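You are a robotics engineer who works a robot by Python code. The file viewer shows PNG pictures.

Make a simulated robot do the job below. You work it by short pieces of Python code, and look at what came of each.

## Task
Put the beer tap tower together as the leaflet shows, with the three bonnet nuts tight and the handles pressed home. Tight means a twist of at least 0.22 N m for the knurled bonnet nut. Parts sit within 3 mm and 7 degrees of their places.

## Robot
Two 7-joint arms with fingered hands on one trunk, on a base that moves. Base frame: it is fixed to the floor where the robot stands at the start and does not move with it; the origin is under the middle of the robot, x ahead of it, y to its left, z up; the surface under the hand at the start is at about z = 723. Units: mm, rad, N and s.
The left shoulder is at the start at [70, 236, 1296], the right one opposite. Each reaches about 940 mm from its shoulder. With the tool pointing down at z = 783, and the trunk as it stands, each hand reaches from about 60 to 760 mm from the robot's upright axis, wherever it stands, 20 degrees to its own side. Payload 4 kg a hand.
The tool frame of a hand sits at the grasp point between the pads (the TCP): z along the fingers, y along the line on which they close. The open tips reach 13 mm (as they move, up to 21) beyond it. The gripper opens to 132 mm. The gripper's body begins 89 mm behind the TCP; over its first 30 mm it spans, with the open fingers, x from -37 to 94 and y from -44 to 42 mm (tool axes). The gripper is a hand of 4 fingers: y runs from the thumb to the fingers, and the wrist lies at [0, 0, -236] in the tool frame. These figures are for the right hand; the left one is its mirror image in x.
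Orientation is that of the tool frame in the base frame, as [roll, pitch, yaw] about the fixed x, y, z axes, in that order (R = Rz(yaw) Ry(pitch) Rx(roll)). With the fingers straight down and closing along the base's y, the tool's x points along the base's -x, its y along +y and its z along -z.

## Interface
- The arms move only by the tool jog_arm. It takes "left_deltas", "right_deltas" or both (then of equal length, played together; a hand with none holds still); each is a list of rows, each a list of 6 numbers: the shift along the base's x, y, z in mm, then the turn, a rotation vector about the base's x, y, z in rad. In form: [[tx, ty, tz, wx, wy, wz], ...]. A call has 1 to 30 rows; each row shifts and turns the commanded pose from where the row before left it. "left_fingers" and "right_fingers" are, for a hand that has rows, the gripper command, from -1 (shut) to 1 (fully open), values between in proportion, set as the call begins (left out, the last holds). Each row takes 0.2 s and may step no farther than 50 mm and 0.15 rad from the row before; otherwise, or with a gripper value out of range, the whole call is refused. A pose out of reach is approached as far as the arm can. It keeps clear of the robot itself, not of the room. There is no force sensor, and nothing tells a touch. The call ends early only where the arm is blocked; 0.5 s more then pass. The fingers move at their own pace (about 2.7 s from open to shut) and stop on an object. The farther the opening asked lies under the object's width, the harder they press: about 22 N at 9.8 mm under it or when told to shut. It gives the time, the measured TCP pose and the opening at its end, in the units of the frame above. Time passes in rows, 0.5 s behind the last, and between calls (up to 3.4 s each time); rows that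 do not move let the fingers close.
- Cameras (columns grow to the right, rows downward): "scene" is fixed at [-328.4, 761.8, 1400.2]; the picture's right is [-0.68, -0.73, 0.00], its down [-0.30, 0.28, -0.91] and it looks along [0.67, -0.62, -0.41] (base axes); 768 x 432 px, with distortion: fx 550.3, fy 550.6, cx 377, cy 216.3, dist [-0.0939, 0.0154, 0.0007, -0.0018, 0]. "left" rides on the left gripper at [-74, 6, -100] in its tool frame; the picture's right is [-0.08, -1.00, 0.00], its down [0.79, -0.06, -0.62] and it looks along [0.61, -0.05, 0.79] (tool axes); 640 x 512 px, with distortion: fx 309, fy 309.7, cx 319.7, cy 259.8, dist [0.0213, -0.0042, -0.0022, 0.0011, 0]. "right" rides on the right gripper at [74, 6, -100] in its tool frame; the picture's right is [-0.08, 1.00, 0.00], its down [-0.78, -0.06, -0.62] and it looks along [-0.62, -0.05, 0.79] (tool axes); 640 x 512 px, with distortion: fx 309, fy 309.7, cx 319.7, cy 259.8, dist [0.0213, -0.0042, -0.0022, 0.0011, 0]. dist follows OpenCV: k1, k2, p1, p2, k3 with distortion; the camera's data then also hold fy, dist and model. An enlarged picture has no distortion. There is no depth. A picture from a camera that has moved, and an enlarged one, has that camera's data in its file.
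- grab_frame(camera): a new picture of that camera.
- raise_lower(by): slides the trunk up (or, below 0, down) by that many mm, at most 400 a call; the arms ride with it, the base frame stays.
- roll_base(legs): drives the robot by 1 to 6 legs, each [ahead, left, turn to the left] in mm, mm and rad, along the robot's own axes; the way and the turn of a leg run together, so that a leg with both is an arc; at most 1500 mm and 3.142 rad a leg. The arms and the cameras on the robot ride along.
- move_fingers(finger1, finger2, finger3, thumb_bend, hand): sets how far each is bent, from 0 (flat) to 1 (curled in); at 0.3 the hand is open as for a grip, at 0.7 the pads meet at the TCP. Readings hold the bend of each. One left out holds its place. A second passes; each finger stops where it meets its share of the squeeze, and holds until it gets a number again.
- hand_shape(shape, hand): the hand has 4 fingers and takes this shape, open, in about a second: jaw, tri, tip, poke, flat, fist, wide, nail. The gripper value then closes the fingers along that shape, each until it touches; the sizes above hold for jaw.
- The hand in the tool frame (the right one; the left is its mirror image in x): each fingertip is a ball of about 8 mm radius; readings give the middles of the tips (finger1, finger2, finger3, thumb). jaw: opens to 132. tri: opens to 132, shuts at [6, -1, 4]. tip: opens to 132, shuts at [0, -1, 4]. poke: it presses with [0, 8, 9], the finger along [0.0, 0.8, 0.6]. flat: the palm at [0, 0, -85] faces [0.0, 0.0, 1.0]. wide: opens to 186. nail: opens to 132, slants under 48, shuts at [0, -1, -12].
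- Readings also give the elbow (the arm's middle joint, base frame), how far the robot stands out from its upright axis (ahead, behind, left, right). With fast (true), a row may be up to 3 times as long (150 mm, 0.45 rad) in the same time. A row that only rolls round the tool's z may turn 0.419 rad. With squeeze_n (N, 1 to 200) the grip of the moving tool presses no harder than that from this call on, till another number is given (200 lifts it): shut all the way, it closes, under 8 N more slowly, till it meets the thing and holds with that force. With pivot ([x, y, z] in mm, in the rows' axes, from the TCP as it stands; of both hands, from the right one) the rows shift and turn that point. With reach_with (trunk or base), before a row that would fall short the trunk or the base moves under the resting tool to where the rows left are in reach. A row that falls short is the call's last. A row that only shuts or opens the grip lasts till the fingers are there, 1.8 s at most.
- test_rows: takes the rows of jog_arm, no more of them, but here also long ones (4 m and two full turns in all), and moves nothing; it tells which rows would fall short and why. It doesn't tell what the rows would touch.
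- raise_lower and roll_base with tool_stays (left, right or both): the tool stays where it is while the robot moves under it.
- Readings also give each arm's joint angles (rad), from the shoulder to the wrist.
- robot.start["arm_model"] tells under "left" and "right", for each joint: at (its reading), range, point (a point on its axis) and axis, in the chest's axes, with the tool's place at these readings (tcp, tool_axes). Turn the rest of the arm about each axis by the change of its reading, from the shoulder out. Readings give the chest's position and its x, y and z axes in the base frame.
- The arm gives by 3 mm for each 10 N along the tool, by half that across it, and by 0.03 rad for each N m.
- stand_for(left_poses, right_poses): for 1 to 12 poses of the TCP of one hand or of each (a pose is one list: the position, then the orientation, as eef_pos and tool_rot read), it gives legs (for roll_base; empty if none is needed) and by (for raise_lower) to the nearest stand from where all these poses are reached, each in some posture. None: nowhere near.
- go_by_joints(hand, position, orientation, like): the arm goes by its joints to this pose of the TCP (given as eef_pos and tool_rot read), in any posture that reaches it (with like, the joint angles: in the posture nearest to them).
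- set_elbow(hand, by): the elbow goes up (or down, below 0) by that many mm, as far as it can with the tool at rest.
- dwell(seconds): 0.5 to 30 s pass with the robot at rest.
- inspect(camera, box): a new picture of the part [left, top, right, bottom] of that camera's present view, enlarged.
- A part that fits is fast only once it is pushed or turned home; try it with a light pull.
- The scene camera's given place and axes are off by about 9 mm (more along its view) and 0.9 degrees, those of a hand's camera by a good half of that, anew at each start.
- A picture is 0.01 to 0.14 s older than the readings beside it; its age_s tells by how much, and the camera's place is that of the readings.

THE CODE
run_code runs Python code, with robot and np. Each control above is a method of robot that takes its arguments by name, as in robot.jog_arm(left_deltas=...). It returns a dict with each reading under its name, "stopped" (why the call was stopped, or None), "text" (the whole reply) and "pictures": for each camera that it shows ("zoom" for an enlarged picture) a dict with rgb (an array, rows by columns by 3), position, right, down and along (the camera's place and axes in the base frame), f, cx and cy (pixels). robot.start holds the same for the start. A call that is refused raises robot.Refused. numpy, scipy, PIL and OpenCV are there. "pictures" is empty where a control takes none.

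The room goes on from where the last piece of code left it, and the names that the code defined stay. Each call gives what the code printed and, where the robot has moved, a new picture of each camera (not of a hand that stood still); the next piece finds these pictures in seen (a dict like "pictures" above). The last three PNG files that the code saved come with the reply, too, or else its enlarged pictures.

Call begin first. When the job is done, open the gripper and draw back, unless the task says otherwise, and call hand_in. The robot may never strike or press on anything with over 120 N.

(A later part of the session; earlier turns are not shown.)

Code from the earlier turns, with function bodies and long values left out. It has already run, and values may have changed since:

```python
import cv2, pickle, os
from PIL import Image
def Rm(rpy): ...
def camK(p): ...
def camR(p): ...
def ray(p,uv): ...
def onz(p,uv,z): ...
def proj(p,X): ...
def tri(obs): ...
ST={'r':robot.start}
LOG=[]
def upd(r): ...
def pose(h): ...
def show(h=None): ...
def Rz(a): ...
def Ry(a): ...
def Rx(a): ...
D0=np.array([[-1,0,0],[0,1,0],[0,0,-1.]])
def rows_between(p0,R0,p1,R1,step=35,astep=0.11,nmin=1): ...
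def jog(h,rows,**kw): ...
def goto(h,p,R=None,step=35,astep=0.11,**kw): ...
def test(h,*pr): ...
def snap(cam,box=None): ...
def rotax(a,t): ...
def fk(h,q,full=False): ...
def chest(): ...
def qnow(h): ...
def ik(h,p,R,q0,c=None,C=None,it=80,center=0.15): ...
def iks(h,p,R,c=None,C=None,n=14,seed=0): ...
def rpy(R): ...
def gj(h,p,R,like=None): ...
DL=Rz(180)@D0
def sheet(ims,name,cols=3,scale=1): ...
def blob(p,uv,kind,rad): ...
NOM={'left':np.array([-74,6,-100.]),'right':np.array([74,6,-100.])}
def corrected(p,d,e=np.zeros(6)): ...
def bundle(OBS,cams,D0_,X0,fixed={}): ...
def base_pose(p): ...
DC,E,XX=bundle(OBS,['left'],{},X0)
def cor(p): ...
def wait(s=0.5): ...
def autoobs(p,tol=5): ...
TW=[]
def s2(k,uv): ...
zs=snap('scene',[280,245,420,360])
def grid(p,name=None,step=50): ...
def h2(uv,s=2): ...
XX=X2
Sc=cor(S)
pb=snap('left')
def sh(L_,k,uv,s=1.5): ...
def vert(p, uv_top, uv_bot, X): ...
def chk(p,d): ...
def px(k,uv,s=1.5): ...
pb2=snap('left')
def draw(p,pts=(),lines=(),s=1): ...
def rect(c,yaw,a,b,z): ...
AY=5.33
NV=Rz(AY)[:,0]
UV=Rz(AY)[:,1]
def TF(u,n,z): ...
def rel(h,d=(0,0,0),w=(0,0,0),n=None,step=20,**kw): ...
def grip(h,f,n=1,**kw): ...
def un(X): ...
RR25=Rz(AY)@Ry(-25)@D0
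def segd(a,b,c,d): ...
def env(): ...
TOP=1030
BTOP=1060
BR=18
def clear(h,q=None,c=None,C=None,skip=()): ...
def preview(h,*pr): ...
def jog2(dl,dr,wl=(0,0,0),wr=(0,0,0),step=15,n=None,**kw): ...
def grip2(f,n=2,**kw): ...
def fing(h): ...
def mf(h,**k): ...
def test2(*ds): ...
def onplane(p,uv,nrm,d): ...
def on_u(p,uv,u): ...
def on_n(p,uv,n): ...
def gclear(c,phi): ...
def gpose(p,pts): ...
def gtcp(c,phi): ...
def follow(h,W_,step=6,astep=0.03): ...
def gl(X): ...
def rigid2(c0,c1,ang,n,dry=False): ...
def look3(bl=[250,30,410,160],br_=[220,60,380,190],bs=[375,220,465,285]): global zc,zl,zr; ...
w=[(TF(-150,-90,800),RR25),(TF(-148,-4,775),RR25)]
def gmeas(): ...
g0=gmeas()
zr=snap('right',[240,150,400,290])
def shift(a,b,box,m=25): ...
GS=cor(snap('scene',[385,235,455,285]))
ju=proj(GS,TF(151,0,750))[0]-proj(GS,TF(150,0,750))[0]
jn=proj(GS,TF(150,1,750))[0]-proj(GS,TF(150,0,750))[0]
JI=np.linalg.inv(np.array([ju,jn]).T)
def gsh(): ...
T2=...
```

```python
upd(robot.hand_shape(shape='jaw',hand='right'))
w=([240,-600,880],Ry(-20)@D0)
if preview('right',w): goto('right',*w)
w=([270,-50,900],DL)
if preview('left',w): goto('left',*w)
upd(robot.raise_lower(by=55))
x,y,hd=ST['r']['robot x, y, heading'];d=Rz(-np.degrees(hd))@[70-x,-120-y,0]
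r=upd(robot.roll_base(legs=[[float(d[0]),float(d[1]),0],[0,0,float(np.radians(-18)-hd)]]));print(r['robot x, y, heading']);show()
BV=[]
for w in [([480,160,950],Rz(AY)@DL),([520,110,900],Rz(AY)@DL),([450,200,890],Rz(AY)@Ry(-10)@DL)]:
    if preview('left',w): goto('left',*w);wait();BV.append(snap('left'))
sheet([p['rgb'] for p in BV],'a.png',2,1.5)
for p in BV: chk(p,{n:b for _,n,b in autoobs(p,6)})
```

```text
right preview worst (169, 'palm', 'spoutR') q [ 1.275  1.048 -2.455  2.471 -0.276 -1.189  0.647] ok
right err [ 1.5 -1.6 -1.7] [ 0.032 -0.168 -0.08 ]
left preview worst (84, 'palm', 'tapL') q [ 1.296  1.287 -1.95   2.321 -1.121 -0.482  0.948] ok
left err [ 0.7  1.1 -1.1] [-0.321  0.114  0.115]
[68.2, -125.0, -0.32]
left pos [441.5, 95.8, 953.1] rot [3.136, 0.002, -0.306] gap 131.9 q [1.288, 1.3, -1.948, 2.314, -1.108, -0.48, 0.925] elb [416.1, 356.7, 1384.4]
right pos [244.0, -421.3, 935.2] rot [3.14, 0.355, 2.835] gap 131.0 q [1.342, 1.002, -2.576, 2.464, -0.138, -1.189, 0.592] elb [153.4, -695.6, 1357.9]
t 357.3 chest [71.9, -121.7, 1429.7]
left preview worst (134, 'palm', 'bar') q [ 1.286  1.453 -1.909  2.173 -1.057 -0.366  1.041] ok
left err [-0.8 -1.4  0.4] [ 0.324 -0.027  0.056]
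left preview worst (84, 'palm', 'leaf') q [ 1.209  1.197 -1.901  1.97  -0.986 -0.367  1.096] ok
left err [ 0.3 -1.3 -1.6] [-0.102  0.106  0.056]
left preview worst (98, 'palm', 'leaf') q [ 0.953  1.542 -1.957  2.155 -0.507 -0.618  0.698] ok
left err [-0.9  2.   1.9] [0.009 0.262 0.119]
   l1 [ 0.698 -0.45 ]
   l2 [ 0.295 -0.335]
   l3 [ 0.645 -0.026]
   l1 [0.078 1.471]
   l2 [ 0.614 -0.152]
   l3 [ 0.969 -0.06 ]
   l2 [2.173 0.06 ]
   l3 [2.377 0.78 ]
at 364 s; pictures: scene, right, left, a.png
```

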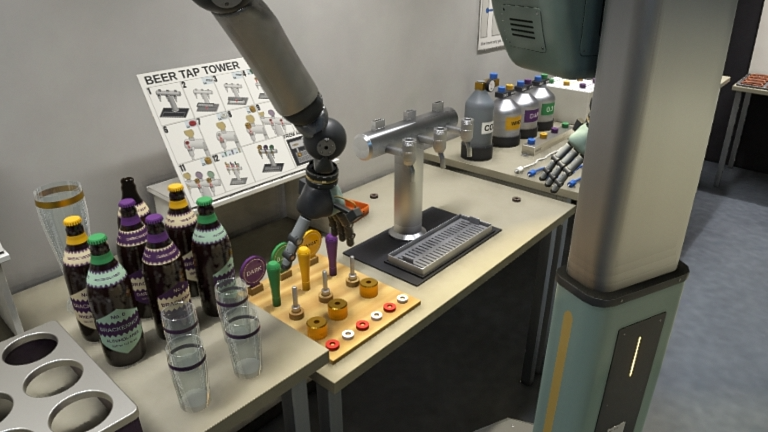

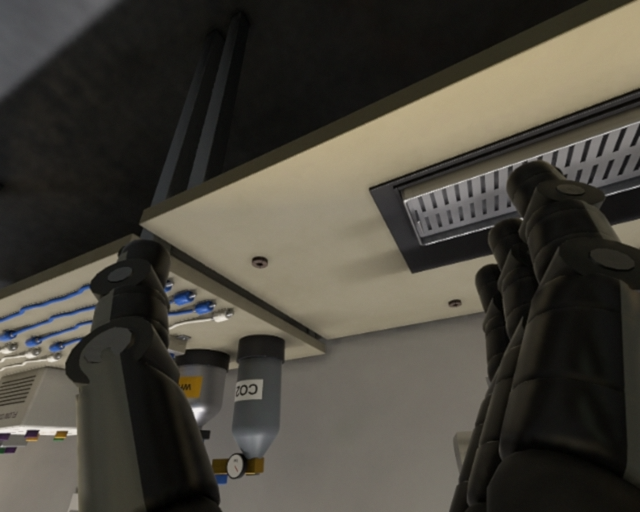

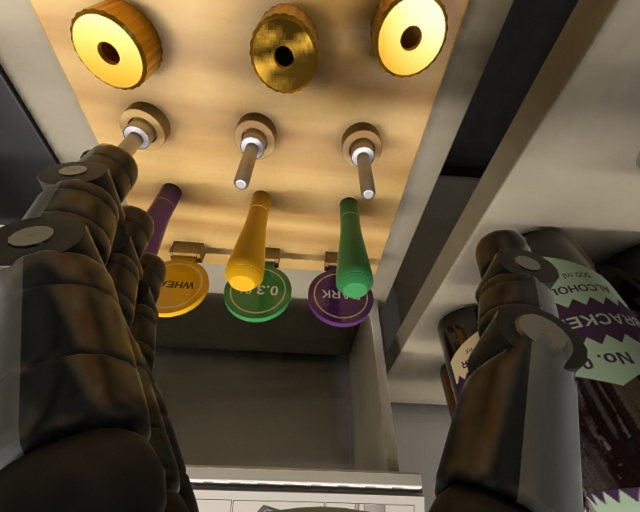

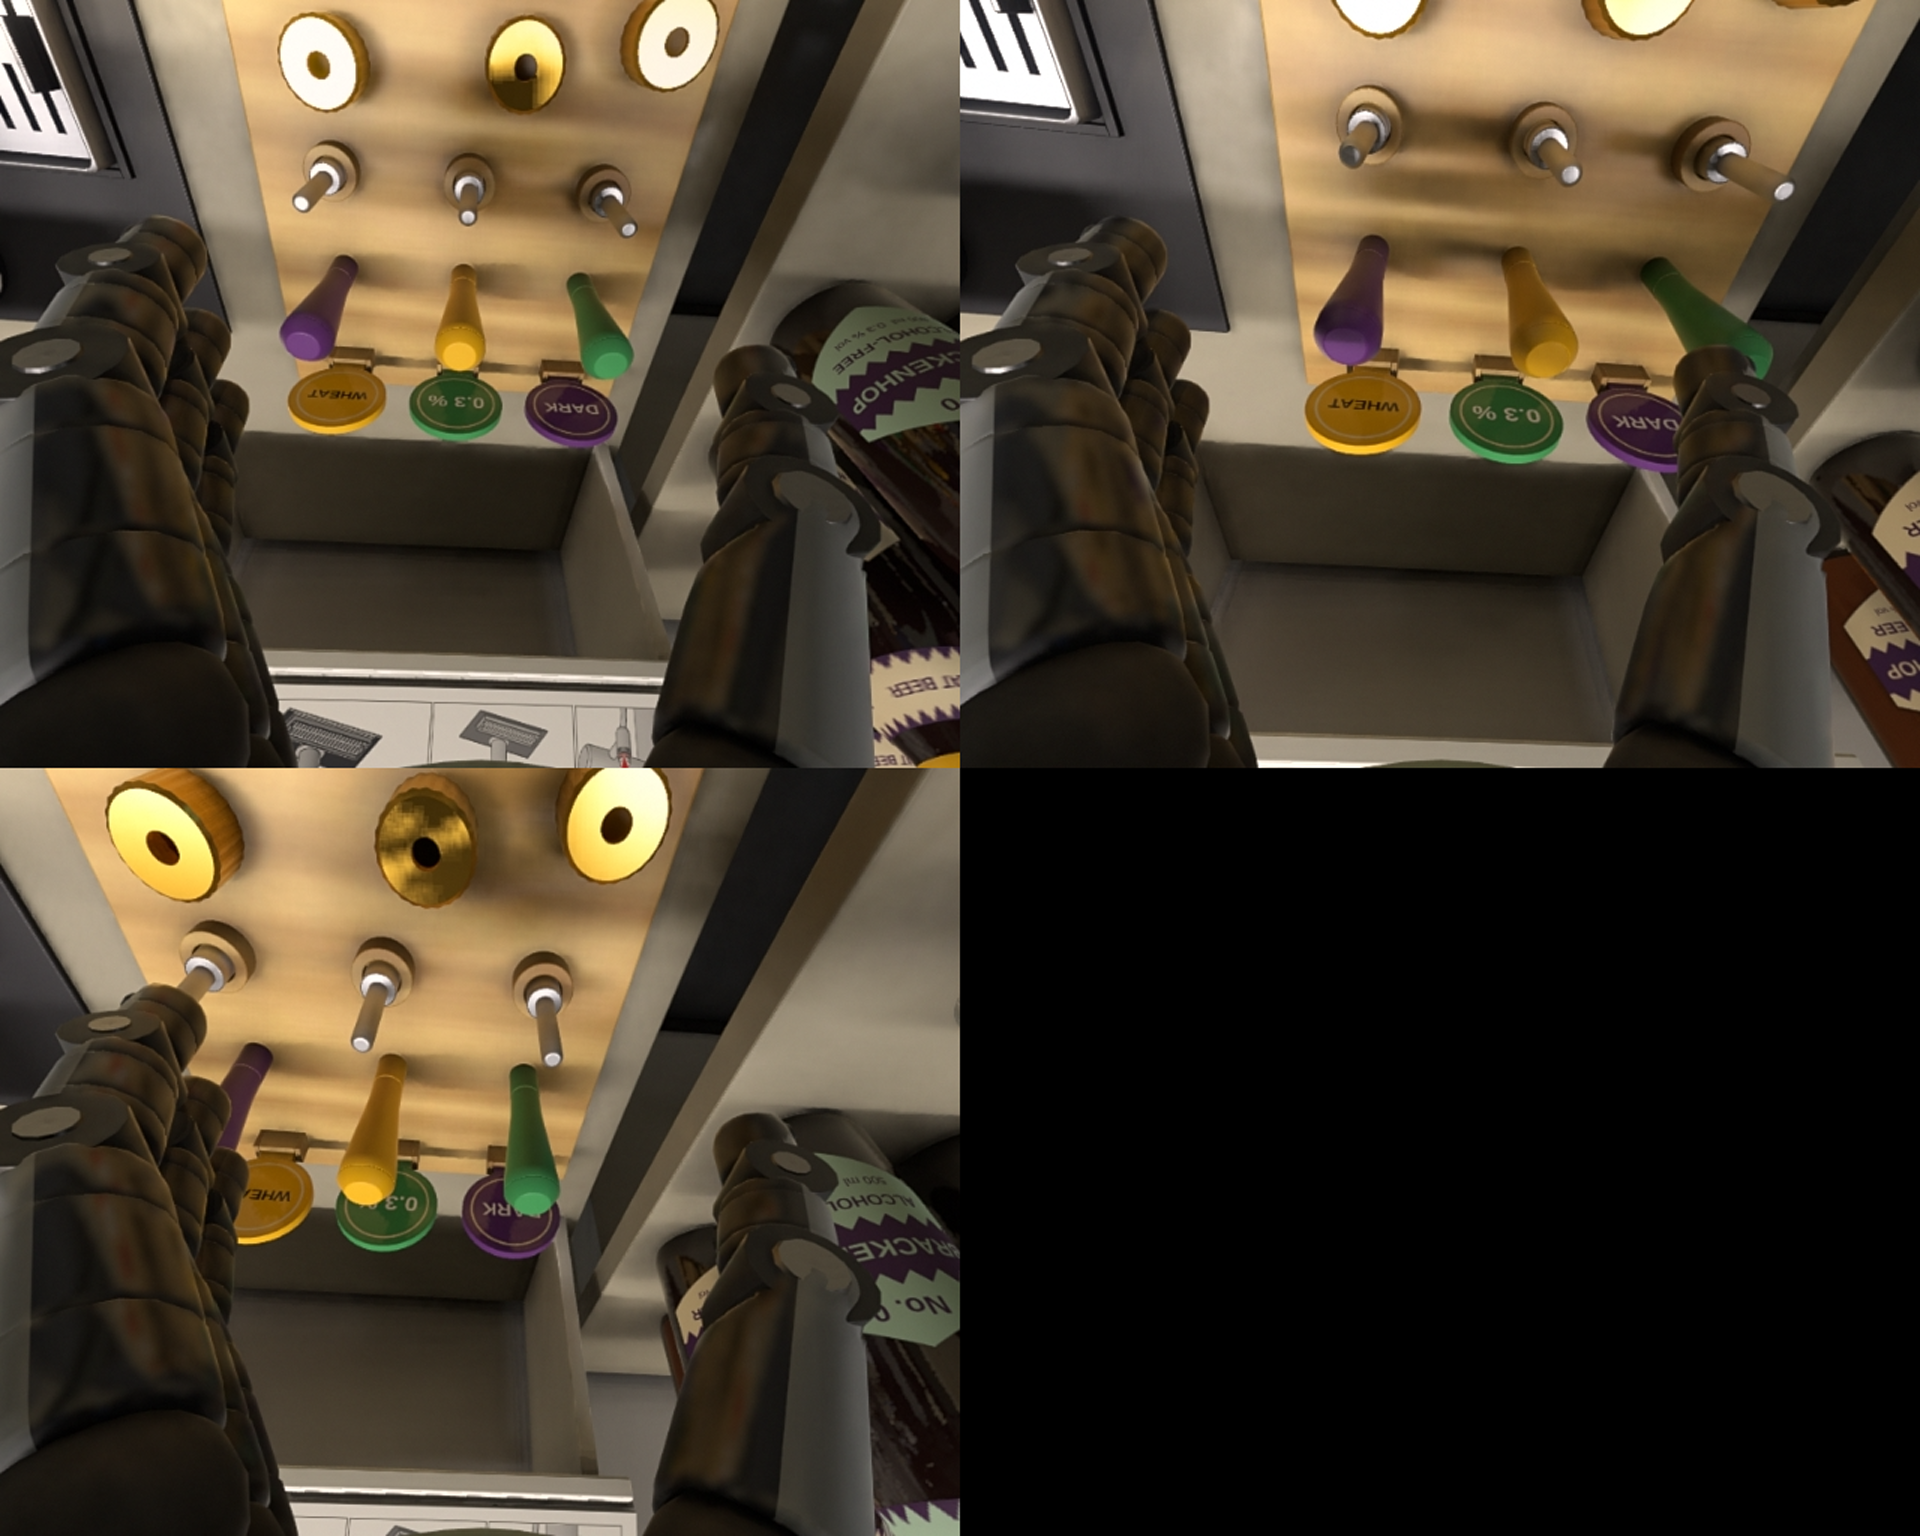

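```python
Zs=cor(zs)
HP=tri([sh(BV,0,(307,343)),sh(BV,1,(1349,349))]);HY=tri([sh(BV,0,(461,354)),sh(BV,1,(1547,358)),sh(BV,2,(366,1192)),(Zs,h2((421,25)))]);HG=tri([sh(BV,0,(608,365)),sh(BV,2,(532,1202)),(Zs,h2((191,133)))])
for a in (HP,HY,HG): print('handle',a,un(a[0]))
BGp=tri([sh(BV,0,(456,399)),sh(BV,1,(1506,411)),(Zs,h2((273,91)))]);print('badge g',BGp,un(BGp[0]))
BYp=tri([sh(BV,0,(337,392)),sh(BV,1,(1363,403)),sh(BV,2,(262,1196))]);print('badge y',BYp,un(BYp[0]))
BPp=tri([sh(BV,0,(571,406)),sh(BV,2,(511,1209)),(Zs,h2((45,190)))]);print('badge p',BPp,un(BPp[0]))
for n in ('l1','l2','l3','n1','n2','n3','w1','r1','w2','r2','w3','r3','tapL','tapM','tapR','slotM','slotR'): print(n,un(XX[n]))
zq=snap('scene',[140,140,260,230]);
pA=cor(pb2);print('ledge R',un(tri([(Sc,(339,158)),(cor(pb),(321,282)),(cor(TW[0]),s2(0,(516,503))[1])])[0]))
# ledge front lower edge seen in three views
for nn in (170,180,190,200,210): print(nn,[on_n(*sh(BV,k,uv),nn)[2].round(1) for k,uv in ((0,(450,652)),(1,(1400,737)),(2,(450,1471)))])
print('ledge left end',on_n(*sh(BV,2,(632,1478)),190))
im=draw(BV[0],lines=[np.array([BGp[0]+35*(np.cos(t)*UV+[0,0,np.sin(t)]) for t in np.linspace(0,6.3,50)])],s=3);Image.fromarray(im[600:1000,500:1300]).save('a.png')
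```

```text
handle (array([564.227,  77.366, 830.414]), [1.53, 1.53]) [295.107 109.112 830.414]
handle (array([552.131, 161.705, 835.379]), [0.61, 1.18, 1.96, 1.24]) [380.204 104.903 835.379]
handle (array([544.404, 245.116, 835.525]), [0.72, 1.23, 0.93]) [463.972 104.957 835.525]
badge g (array([623.492, 167.678, 786.513]), [0.38, 0.3, 0.1]) [379.523 176.51  786.513]
badge y (array([631.459,  84.083, 788.846]), [1.63, 1.71, 3.22]) [295.55  176.677 788.846]
badge p (array([614.518, 252.619, 789.409]), [1.18, 0.67, 0.54]) [464.93  175.465 789.409]
l1 [294.722  40.511 802.331]
l2 [379.802  40.285 802.524]
l3 [464.788  39.842 802.584]
n1 [299.895 -14.463 760.917]
n2 [404.376 -22.272 760.883]
n3 [477.191 -37.914 760.912]
w1 [272.83  -89.625 737.867]
r1 [315.953 -89.947 735.483]
w2 [357.946 -89.903 738.02 ]
r2 [401.003 -90.137 735.33 ]
w3 [442.997 -90.167 738.283]
r3 [486.035 -90.391 735.27 ]
tapL [ 119.78    20.925 1037.579]
tapM [   0.237   20.702 1037.62 ]
tapR [-120.444   20.899 1038.846]
slotM [   0.062  116.075 1066.727]
slotR [-119.987  115.684 1066.747]
ledge R [117.695 252.545 941.246]
170 [np.float64(962.6), np.float64(951.3), np.float64(941.2)]
180 [np.float64(958.5), np.float64(948.6), np.float64(939.7)]
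190 [np.float64(954.3), np.float64(945.8), np.float64(938.3)]
200 [np.float64(950.2), np.float64(943.1), np.float64(936.8)]
210 [np.float64(946.1), np.float64(940.3), np.float64(935.4)]
ledge left end [522.6   190.    938.453]
at 364 s; pictures: a.png
```

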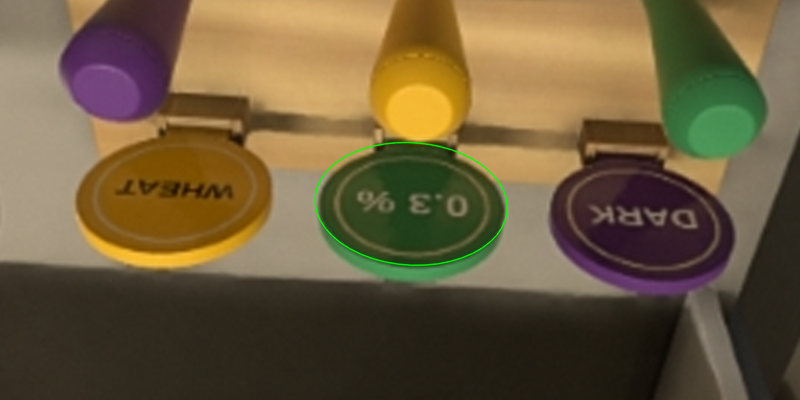

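```python
def env():
    E={}
    for k,u in (('L',120),('M',0),('R',-120)):
        E['tap'+k]=(TF(u,21,985),TF(u,21,TOP),18);E['spout'+k]=(TF(u,9,945),TF(u,15,975),8);E['badge'+k]=(TF(u,116,1050),TF(u,116,BTOP),BR)
    E['bar']=(TF(-145,116,1008),TF(145,116,1008),40);E['col']=(TF(0,116,720),TF(0,116,1000),38)
    E['co2']=(np.array([830,-830,760.]),np.array([830,-830,1060.]),65)
    for n in (95,192,290):
        E['bottle%d'%n]=(TF(605,n,830),TF(605,n,935),34);E['neck%d'%n]=(TF(605,n,935),TF(605,n,1020),17)
    E['glass']=(np.array([325,385,880.]),np.array([410,385,880.]),40)
    E['leaf']=(TF(118,256,936),TF(560,256,936),7);E['leaf2']=(TF(118,310,1060),TF(560,310,1060),7)
    return E
CM={h:(lambda p:p['Rt'].T@camR(p))(q_) for h,q_ in (('left',BV[0]),('right',TW[0]))}
for h in CM: U,_,Vt=np.linalg.svd(CM[h]);CM[h]=U@Vt
def lookat(h,P,T,downdir):
    d=np.array(T,float)-P;d/=np.linalg.norm(d);dn=np.array(downdir,float);dn-=d*(dn@d);dn/=np.linalg.norm(dn)
    Rc=np.array([np.cross(dn,d),dn,d]).T;R=Rc@CM[h].T;return P-R@NOM[h],R
P_=TF(-290,-230,1100);T_=TF(-10,40,1070);d=T_-P_
OBSP,OBSR_=lookat('right',P_,T_,np.cross(d,[0,0,1]));print(un(OBSP),OBSR_)
sol=iks('right',OBSP,OBSR_,n=20)
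for s in sol: print(s,clear('right',s[0]))
print(qnow('right'))
```

```text
[-198.436 -146.182 1089.876] [[-1.    -0.03   0.008]
 [ 0.006  0.064  0.998]
 [-0.03   0.998 -0.064]]
(array([ 1.018,  1.128, -1.639,  1.532, -0.833,  1.3  ,  0.122]), np.float64(0.632781152100163), array([ 108.595, -698.071, 1338.174])) [(203, 'palm', 'tapR'), (228, 'palm', 'spoutR')]
(array([ 1.205,  1.147, -1.951,  1.582, -0.429,  1.333,  0.393]), np.float64(0.6145185074636541), array([ 111.387, -703.432, 1361.607])) [(203, 'palm', 'tapR'), (228, 'palm', 'spoutR')]
(array([ 1.414,  1.099, -2.364,  1.595,  0.208,  1.341,  0.816]), np.float64(0.20201894207993565), array([ 129.811, -703.974, 1383.276])) [(203, 'palm', 'tapR'), (228, 'palm', 'spoutR')]
[ 1.335  1.    -2.581  2.457 -0.11  -1.185  0.569]
at 364 s; pictures: none, as the robot has not moved
```

```python
qg=sol[1][0];q0=qnow('right');c,C=chest()
for s in np.linspace(0,1,7):
    q=q0+(qg-q0)*s;p,R=fk('right',q);print(un(c+C@p),clear('right',q))
w=[([260,-480,960],Rx(30)@Ry(-10)@D0),(OBSP,OBSR_)]
if preview('right',*w):
    for a in w: goto('right',*a)
wait();show();po=snap('right')
```

```text
[-172.797 -258.993  935.023] [(252, 'palm', 'tapR'), (262, 'palm', 'spoutR')]
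[-142.828 -226.685  904.195] [(218, 'palm', 'tapR'), (223, 'palm', 'spoutR')]
[-123.261 -199.942  896.938] [(189, 'palm', 'tapR'), (192, 'palm', 'spoutR')]
[-116.853 -178.477  913.424] [(167, 'palm', 'tapR'), (171, 'palm', 'spoutR')]
[-125.886 -161.778  952.919] [(157, 'palm', 'tapR'), (165, 'palm', 'spoutR')]
[-152.484 -150.257 1013.175] [(166, 'palm', 'tapR'), (182, 'palm', 'spoutR')]
[-198.447 -146.168 1089.872] [(203, 'palm', 'tapR'), (228, 'palm', 'spoutR')]
right preview worst (203, 'palm', 'tapR') q [ 1.134  1.145 -1.831  1.566 -0.587  1.323  0.288] ok
right err [-0.6  0.5 -2.2] [-0.15   0.011 -0.175]
right err [ 0.916 -0.243  0.124] [ 0.031 -0.221  0.148]
left pos [448.9, 201.9, 892.1] rot [-3.141, -0.17, 0.095] gap 131.9 q [1.026, 1.56, -2.033, 2.171, -0.503, -0.618, 0.693] elb [336.1, 402.5, 1401.6]
right pos [354.8, -438.0, 1090.2] rot [1.631, 0.035, 3.135] gap 131.0 q [1.213, 1.164, -1.958, 1.607, -0.426, 1.325, 0.389] elb [107.9, -704.2, 1361.4]
t 368.9 chest [72.6, -122.0, 1430.9]
at 369 s; pictures: scene, right
```

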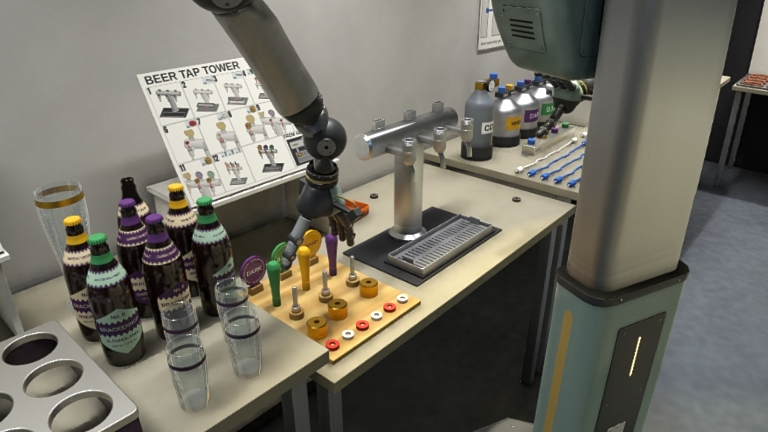

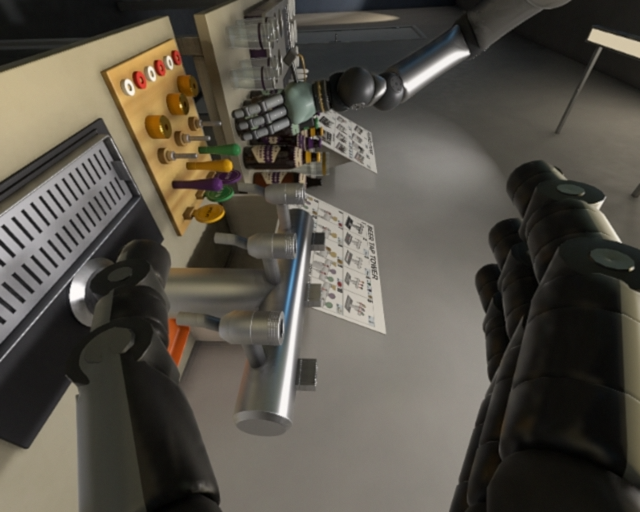

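```python
LAST={}
def view(cam,X,half=32,N=640,gam=0.8):
    X=np.array(X,float)
    if cam=='scene': full=Sc
    else:
        full=dict(TW[0] if cam=='right' else BV[0]);tp,Rt=pose(cam);full['position']=tp+Rt@NOM[cam];full['right'],full['down'],full['along']=(Rt@CM[cam]).T;full['tcp'],full['Rt']=tp,Rt;full=cor(full)
    W,H=(768,432) if cam=='scene' else (640,512)
    d=X-full['position'];D=np.linalg.norm(d);d/=D
    r=np.cross(d,[0,0,1.]);r/=np.linalg.norm(r);dn=np.cross(d,r)
    uv=proj(full,[X+half*(a*r+b*dn) for a in(-1,1) for b in(-1,1)])
    box=[max(0,np.floor(uv[:,0].min())-1),max(0,np.floor(uv[:,1].min())-1),min(W,np.ceil(uv[:,0].max())+2),min(H,np.ceil(uv[:,1].max())+2)]
    p=cor(snap(cam,box));LOG.pop()
    d=X-p['position'];D=np.linalg.norm(d);d/=D;r=np.cross(d,[0,0,1.]);r/=np.linalg.norm(r);dn=np.cross(d,r)
    v=dict(position=p['position'],right=r,down=dn,along=d,f=D*N/2/half,cx=N/2,cy=N/2,baked=True,cam=cam,X=X,s=N/2/half)
    Hm=camK(v)[0]@camR(v).T@camR(p)@np.linalg.inv(camK(p)[0])
    im=cv2.warpPerspective(p['rgb'],Hm,(N,N),flags=cv2.INTER_CUBIC)
    v['rgb']=(255*(im/255.)**gam).astype(np.uint8)
    if cam!='scene': v['tcp'],v['Rt']=pose(cam)
    return v
def cor(p): return p if p.get('baked') else corrected(p,DC[p['cam']])
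PAN=[]
def panel(vs,name='a.png',lines=(),pts=(),cols=3):
    global PAN;PAN=[vs,cols];ims=[]
    for v in vs:
        im=draw(v,pts=pts,lines=lines);N=im.shape[0]
        for k in range(0,N,40):
            L_=10 if k!=N//2 else 22
            for a,b in (((k,0),(k,L_)),((k,N-1),(k,N-1-L_)),((0,k),(L_,k)),((N-1,k),(N-1-L_,k))): cv2.line(im,a,b,(0,255,255),1)
        ims.append(im)
    sheet(ims,name,min(cols,len(ims)))
def pk(x,y):
    vs,cols=PAN;N=vs[0]['rgb'].shape[0];k=int(y//N)*cols+int(x//N);return vs[k],(x%N,y%N)
def tri2(*xy):
    X,e=tri([pk(*a) for a in xy]);print('  un',un(X),e);return X
def circ(c,r,n=40): return np.array([np.array(c)+r*np.array([np.cos(t),np.sin(t),0]) for t in np.linspace(0,2*np.pi,n)])
RB=Rz(AY-90)@DL
upd(robot.hand_shape(shape='jaw',hand='left'))
w=[(TF(330,100,930),Rz(AY-45)@DL),(TF(310,150,900),RB),(TF(295,180,860),RB)]
grip('left',-0.62,10)
if preview('left',*w):
    for a in w: goto('left',*a);print(clear('left'))
wait();fing('left')
panel([view(c,TF(295,180,815),60) for c in ('left','right','scene')])
```

```text
left gap 26.0 bend [0.62, 0.62, 0.62, 0.62] tips [[-22.7, 20.7, 4.9], [0.2, 21.1, 4.9], [23.3, 20.4, 5.1], [-0.1, -22.6, 3.0]] pos [448.9, 201.8, 892.2]
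left preview worst (29, 'palm', 'leaf') q [ 1.215  0.928 -1.896  1.49  -0.945 -0.164 -0.615] ok
left err [ 1.787 -1.462 -2.4  ] [-0.158  0.131  0.021]
[(104, 'palm', 'bar'), (134, 'palm', 'leaf')]
left err [-1.055  1.007 -0.3  ] [-0.267  0.413 -0.415]
[(77, 'palm', 'leaf'), (87, 'palm', 'bar')]
left err [-2.319  1.255  0.3  ] [-0.313 -0.351 -0.012]
[(34, 'palm', 'leaf'), (60, 'cam', 'leaf')]
left jaw gap 26.0 bend [0.62, 0.62, 0.62, 0.62] tips [[-22.7, 20.7, 4.9], [0.2, 21.1, 4.9], [23.3, 20.4, 5.1], [-0.1, -22.6, 3.0]]
at 380 s; pictures: scene, left, a.png
```

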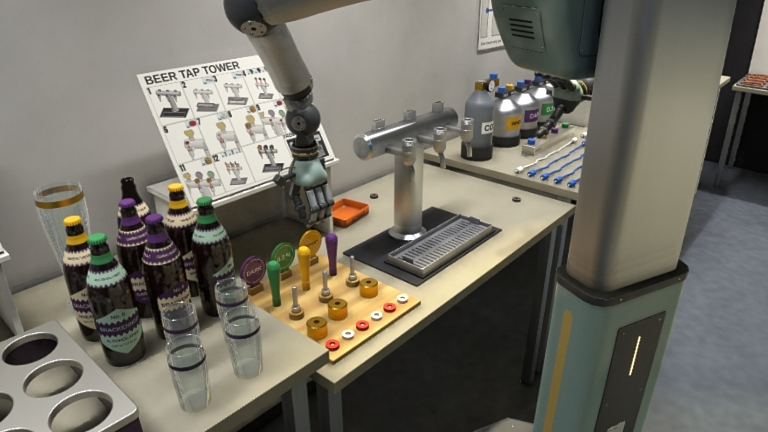

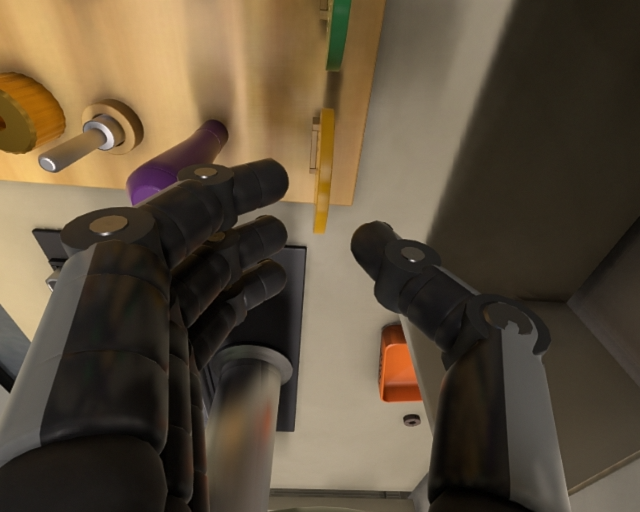

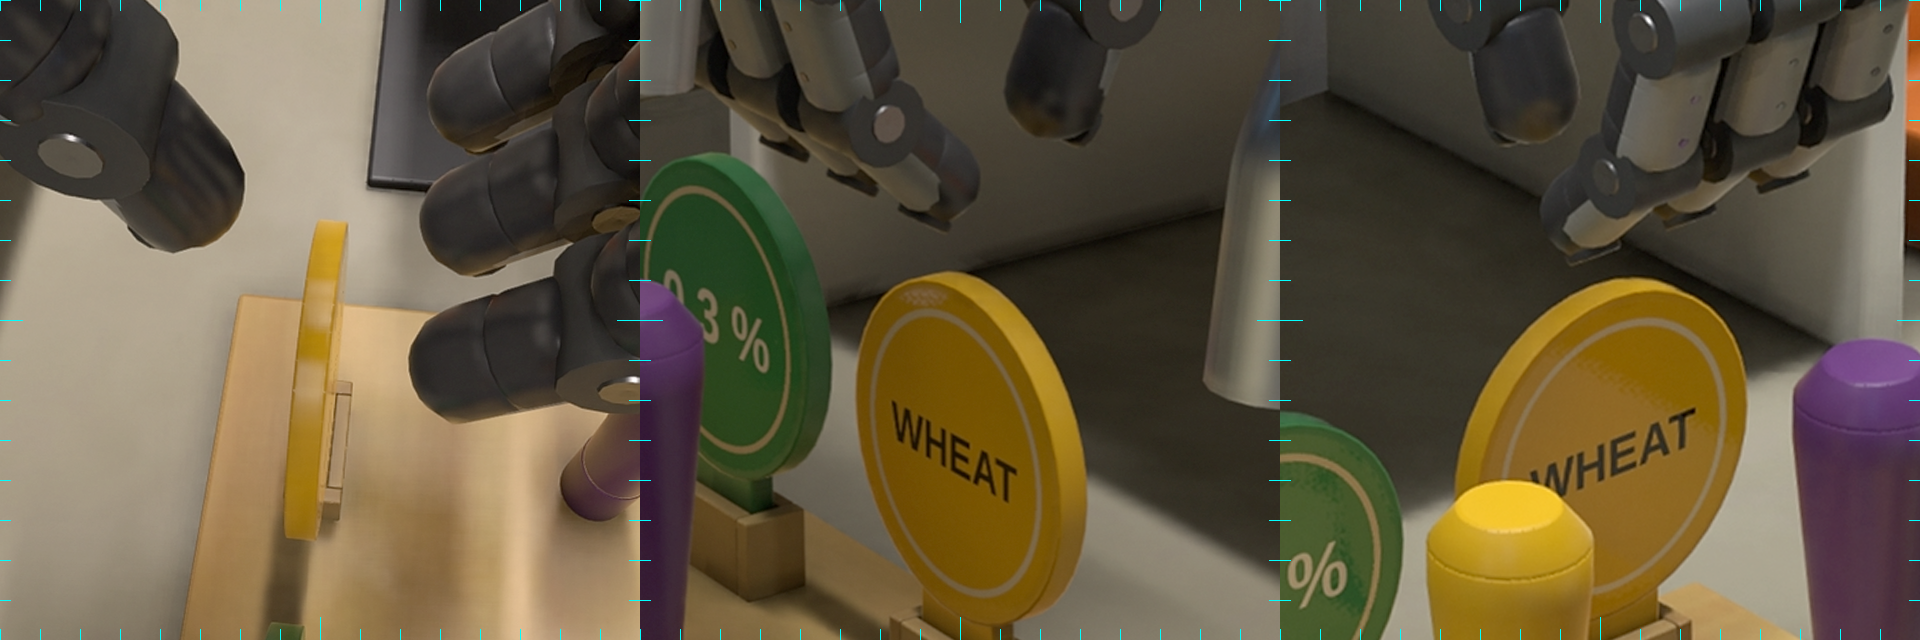

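```python
pf=snap('left');q=cor(pf);tp,Rt=pose('left')
def toolplane(q,uv,x,tp,Rt):
    o,v=ray(q,uv);o=Rt.T@(o-tp);v=Rt.T@v;return o+v*(x-o[0])/v[0]
print('PIP',toolplane(q,(108,225),-33,tp,Rt),'DIP',toolplane(q,(205,173),-32,tp,Rt),'PIP edge',toolplane(q,(61,235),-33,tp,Rt))
print('thumb PIP',toolplane(q,(505,318),-12,tp,Rt),'DIP',toolplane(q,(412,254),-11,tp,Rt),toolplane(q,(551,345),-12,tp,Rt))
panel([view(c,TF(295,140,870),70) for c in ('right','scene')])
```

```text
PIP [-33.     45.929 -43.797] DIP [-32.     35.649 -12.266] PIP edge [-33.     52.159 -48.352]
thumb PIP [-12.    -48.195 -43.166] DIP [-11.    -30.248 -15.79 ] [-12.    -55.695 -51.174]
at 380 s; pictures: a.png
```

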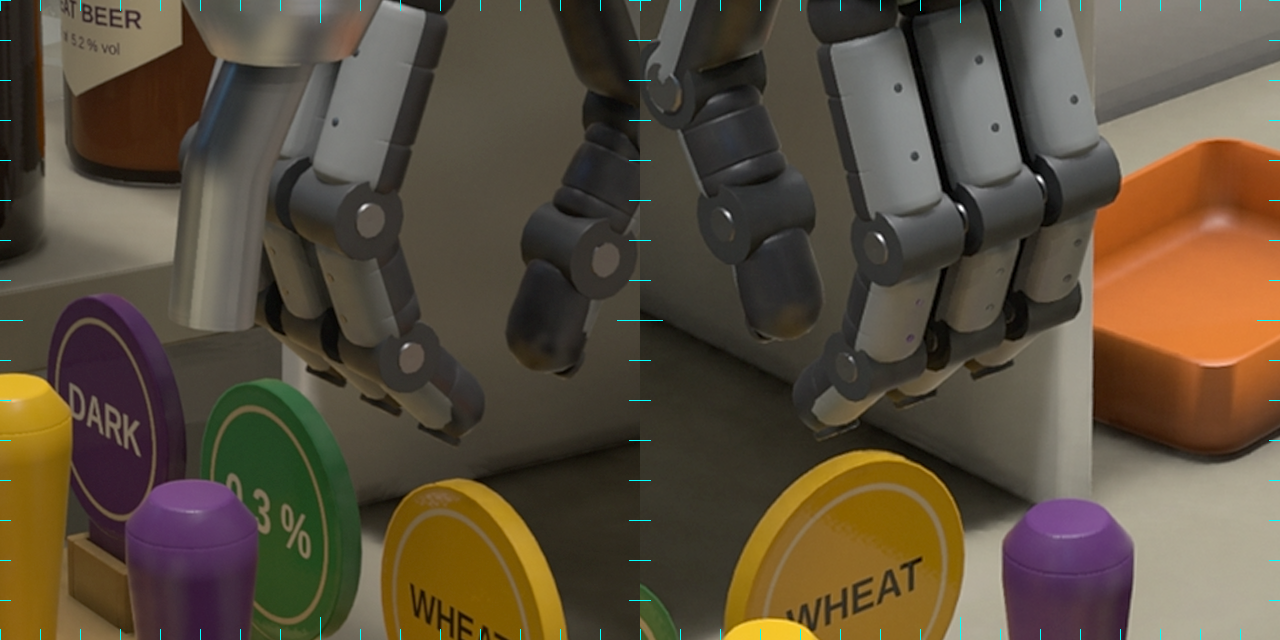

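```python
def fine(h,p,R=None,tol=0.8,step=10,n=2):
    goto(h,p,R,step=step);wait()
    for i in range(n):
        e=np.array(p)-pose(h)[0]
        if np.linalg.norm(e)<tol*1.8: break
        rel(h,e*0.8);wait()
    print(h,'at',un(pose(h)[0]))
fine('left',TF(295,178.8,809.5),RB)
v0=view('left',TF(295,180,800),45)
grip('left',-0.82,2,squeeze_n=12);grip('left',-1,4,squeeze_n=12)
v1=view('left',TF(295,180,800),45)
rel('left',(0,0,30),step=5);wait();fing('left')
panel([v0,v1,view('left',TF(295,180,830),45)]+[view(c,TF(295,178,770),40) for c in ('left','right','scene')])
```

```text
left err [ 1.176 -2.534 -1.8  ] [0.209 0.226 0.045]
left at [295.022 179.28  810.5  ]
left gap 10.9 bend [0.66, 0.66, 0.67, 0.67] tips [[-22.7, 14.5, 5.2], [-0.6, 14.0, 6.1], [23.1, 13.3, 5.0], [0.1, -14.7, 3.9]] pos [633.7, 83.5, 809.9]
left gap 2.3 bend [0.7, 0.7, 0.7, 0.69] tips [[-23.2, 8.4, 5.7], [0.2, 7.9, 5.1], [22.6, 7.5, 4.6], [0.0, -11.5, 2.8]] pos [634.1, 84.5, 809.2]
left jaw gap 2.3 bend [0.7, 0.7, 0.7, 0.69] tips [[-23.2, 8.4, 5.7], [0.2, 7.9, 5.1], [22.6, 7.5, 4.6], [0.0, -11.5, 2.8]]
at 390 s; pictures: scene, left, a.png
```

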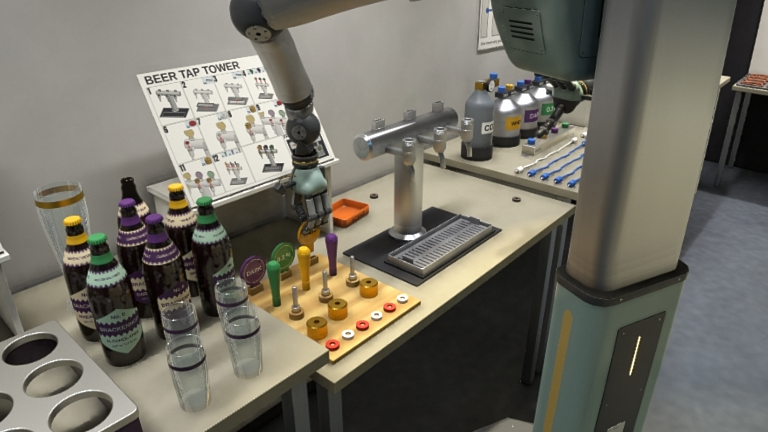

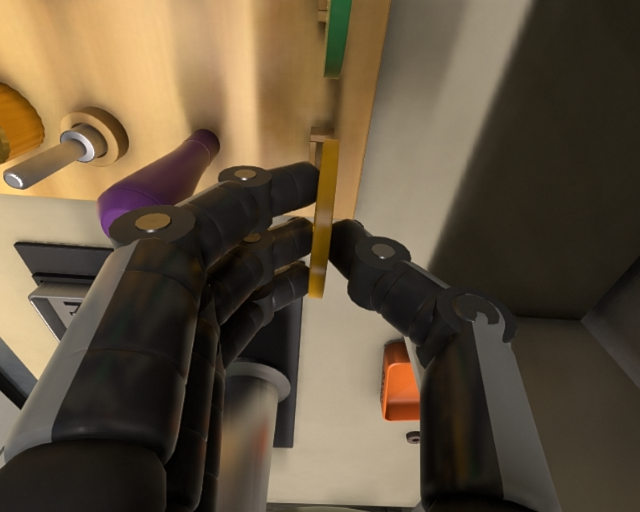

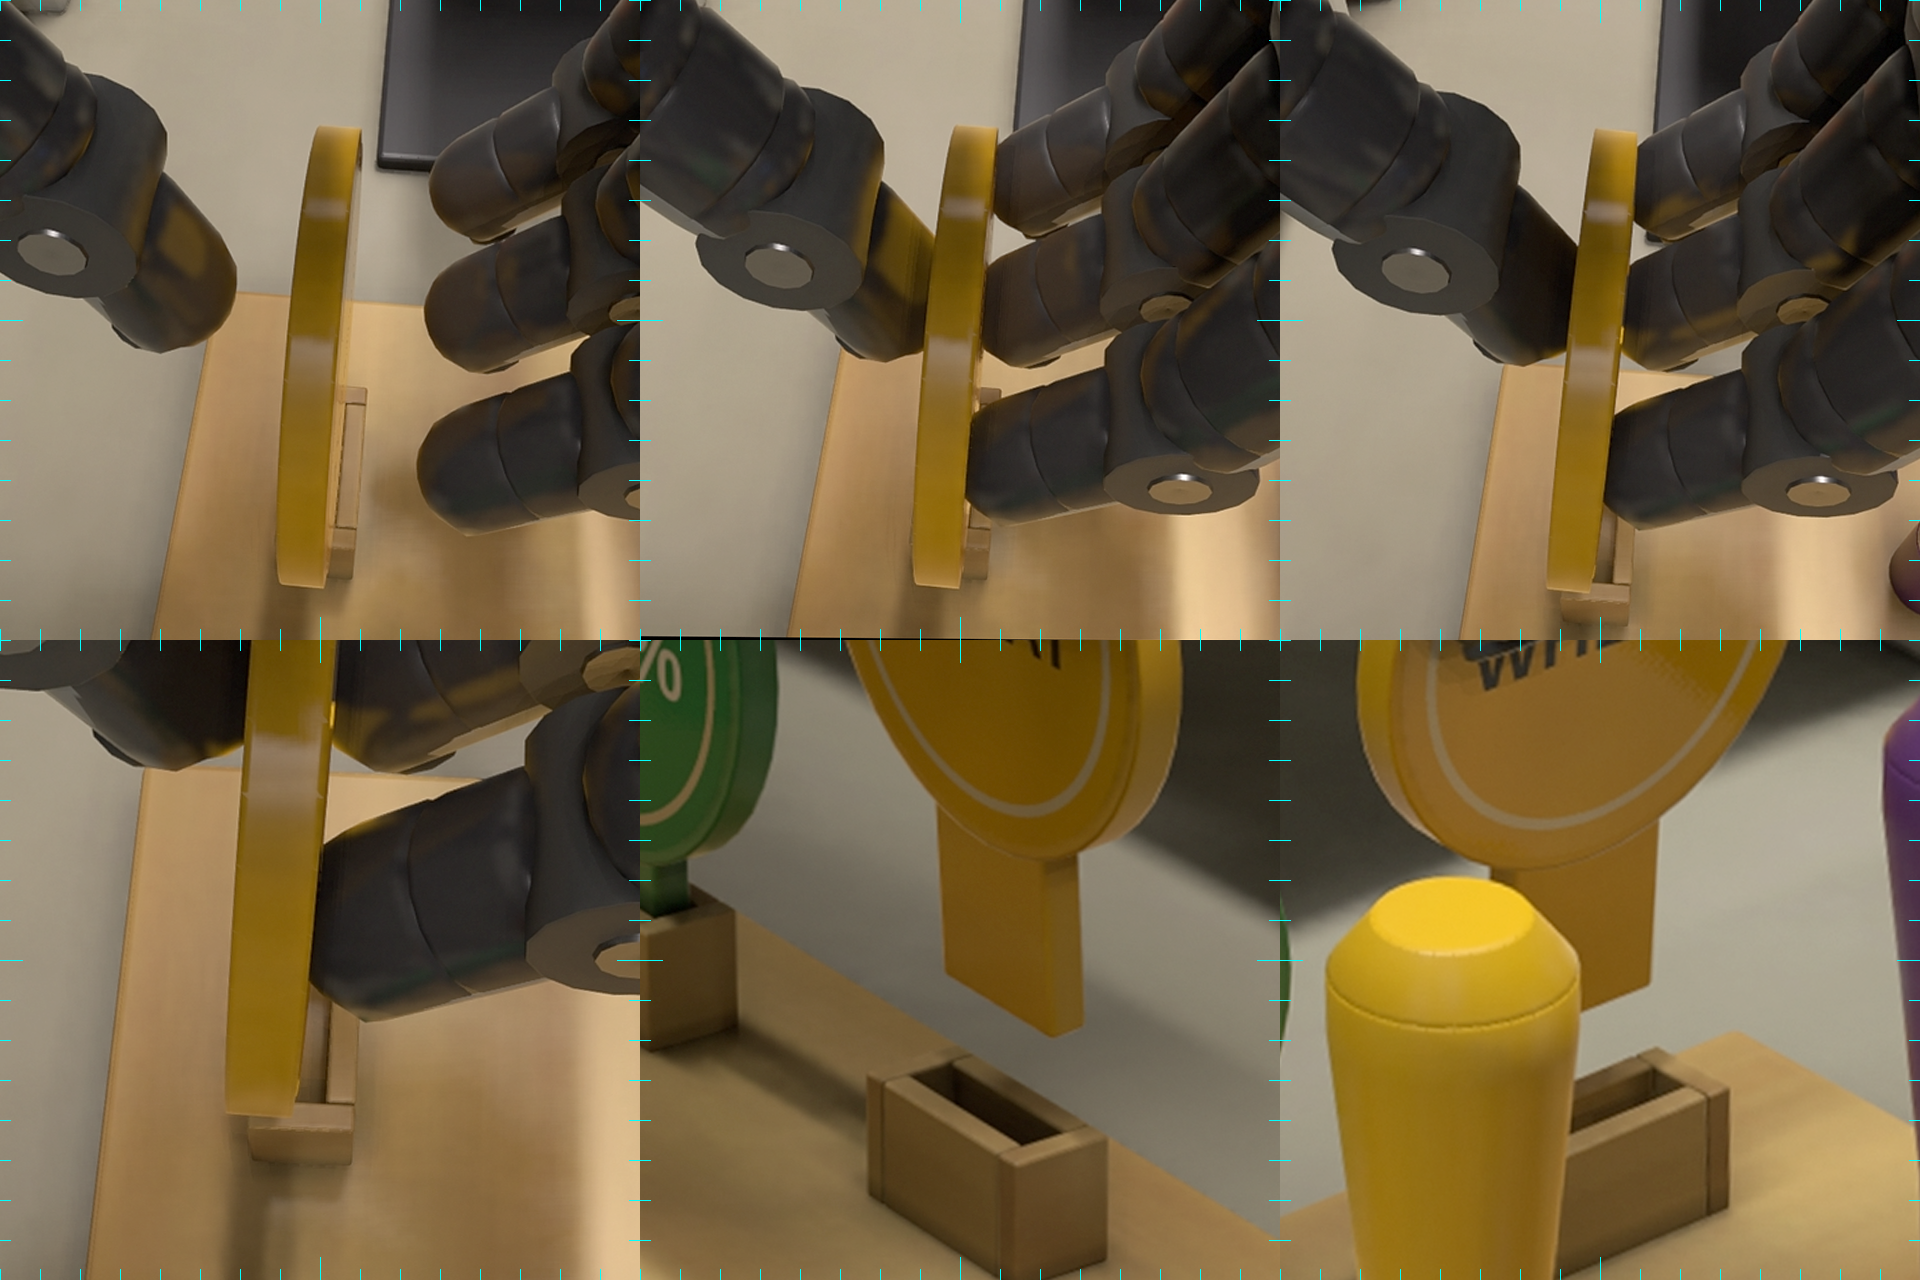

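```python
w=[(TF(295,170,890),RB),(TF(310,130,960),RB),(TF(300,116,1190),RB),(TF(120,116,1190),RB),(TF(120,115,1160),RB)]
if preview('left',*w):
    for a in w: goto('left',*a,step=25)
wait();fing('left');show('left')
panel([view(c,TF(120,116,1085),40) for c in ('left','right','scene')])
```

```text
left preview worst (26, 'palm', 'leaf') q [ 2.118  0.608 -2.158  1.995 -1.16   0.3    0.158] ok
left err [-0.262  0.584  1.5  ] [ 0.066 -0.085  0.216]
left err [-1.041 -2.636 -1.3  ] [ 0.077 -0.199  0.216]
left err [ 1.169  0.522 -1.   ] [-0.044 -0.153 -0.357]
left err [ 0.449 -2.557  0.6  ] [-0.339 -0.066  0.044]
left err [-1.256  0.936  0.1  ] [0.177 0.569 0.103]
left jaw gap 2.4 bend [0.7, 0.7, 0.7, 0.69] tips [[-23.2, 8.4, 5.7], [0.2, 7.9, 5.1], [23.0, 7.7, 4.5], [0.0, -11.5, 2.8]]
left pos [586.6, -95.6, 1161.2] rot [3.134, 0.003, -1.476] gap 2.4 q [2.094, 0.63, -2.119, 2.005, -1.196, 0.29, 0.155] elb [520.3, 172.6, 1564.6]
t 398.4 chest [72.7, -124.8, 1428.6]
at 398 s; pictures: scene, left, a.png
```

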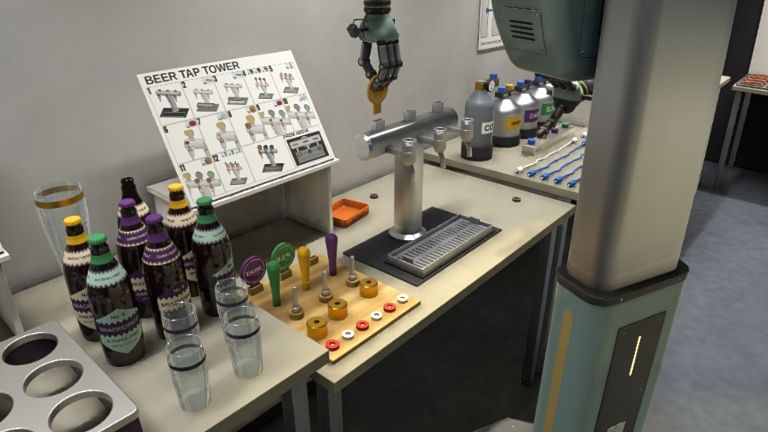

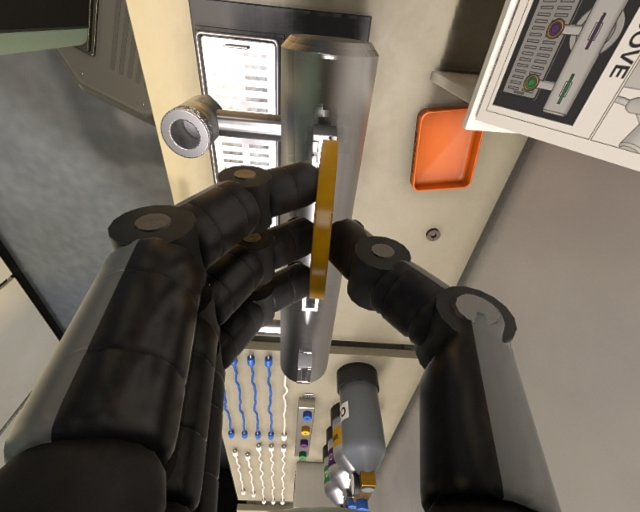

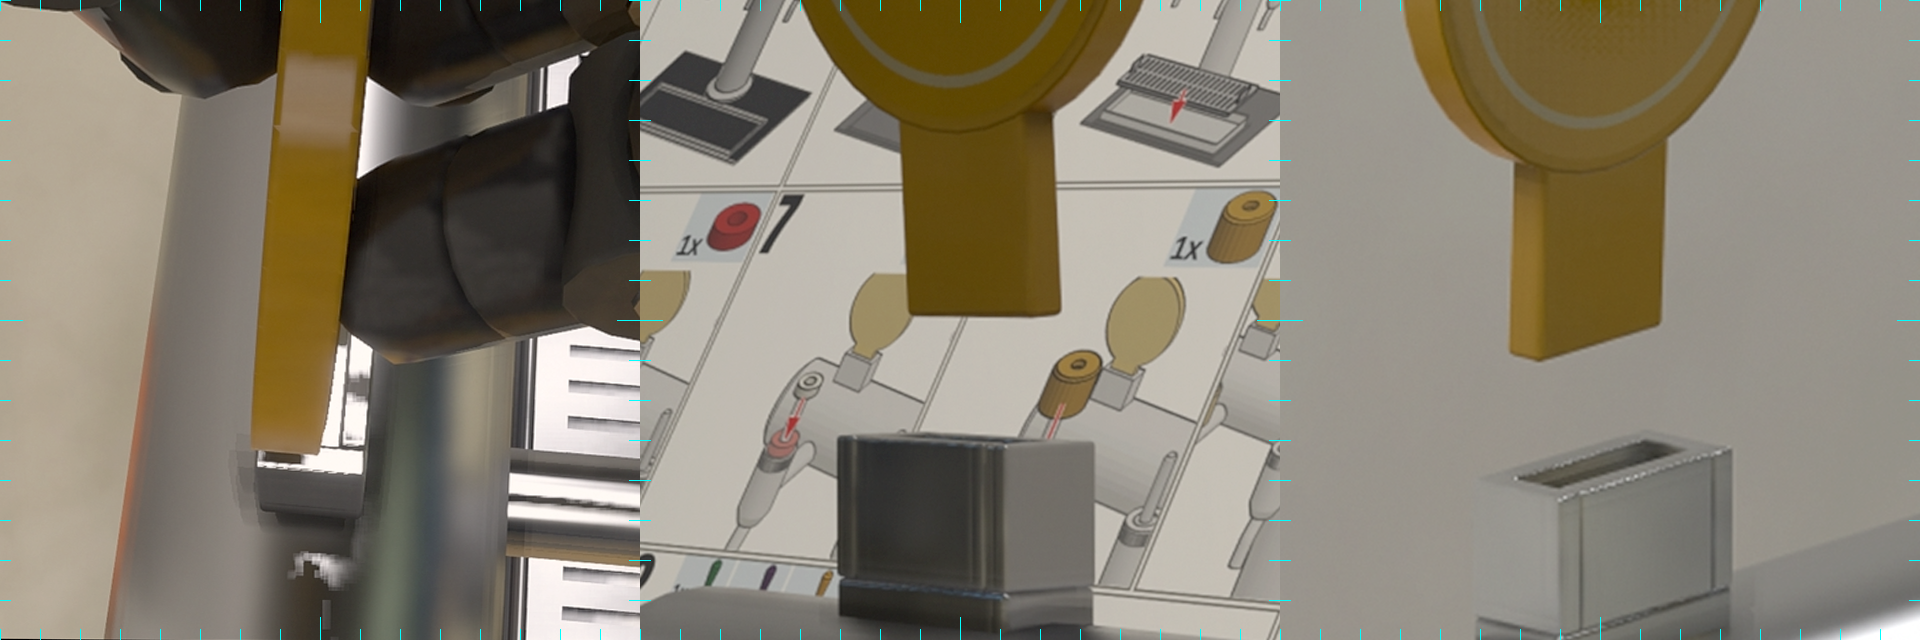

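```python
def offs(**d):
    # sideways offsets (px) of part minus target in the panel's views -> shift in mm (u,n)
    vs=PAN[0];A=[];b=[]
    for v in vs:
        if v['cam'] in d and not any(v['cam']==c for c in [w['cam'] for w in vs[:[id(x) for x in vs].index(id(v))]]): A.append([v['right']@UV,v['right']@NV]);b.append(d[v['cam']]/v['s'])
    s=np.linalg.lstsq(np.array(A),np.array(b),rcond=None)[0];print('offset u,n',s,'res',np.array(A)@s-b);return s
o=offs(right=18.5,scene=-19);t=offs(right=7,scene=-4.5)/23
def move_un(h,du=0,dn=0,dz=0,w=(0,0,0),**kw): return rel(h,du*UV+dn*NV+[0,0,dz],w,**kw)
move_un('left',-o[0]+t[0]*78.5,-o[1]+t[1]*78.5,0,np.degrees(t[1]*UV-t[0]*NV),n=3)
move_un('left',dz=-11,step=4);wait()
panel([view(c,TF(120,116,1075),24) for c in ('left','right','scene')])
```

```text
offset u,n [0.082 3.103] res [-0.  0.]
offset u,n [-0.228  0.954] res [-0.  0.]
at 401 s; pictures: scene, left, a.png
```

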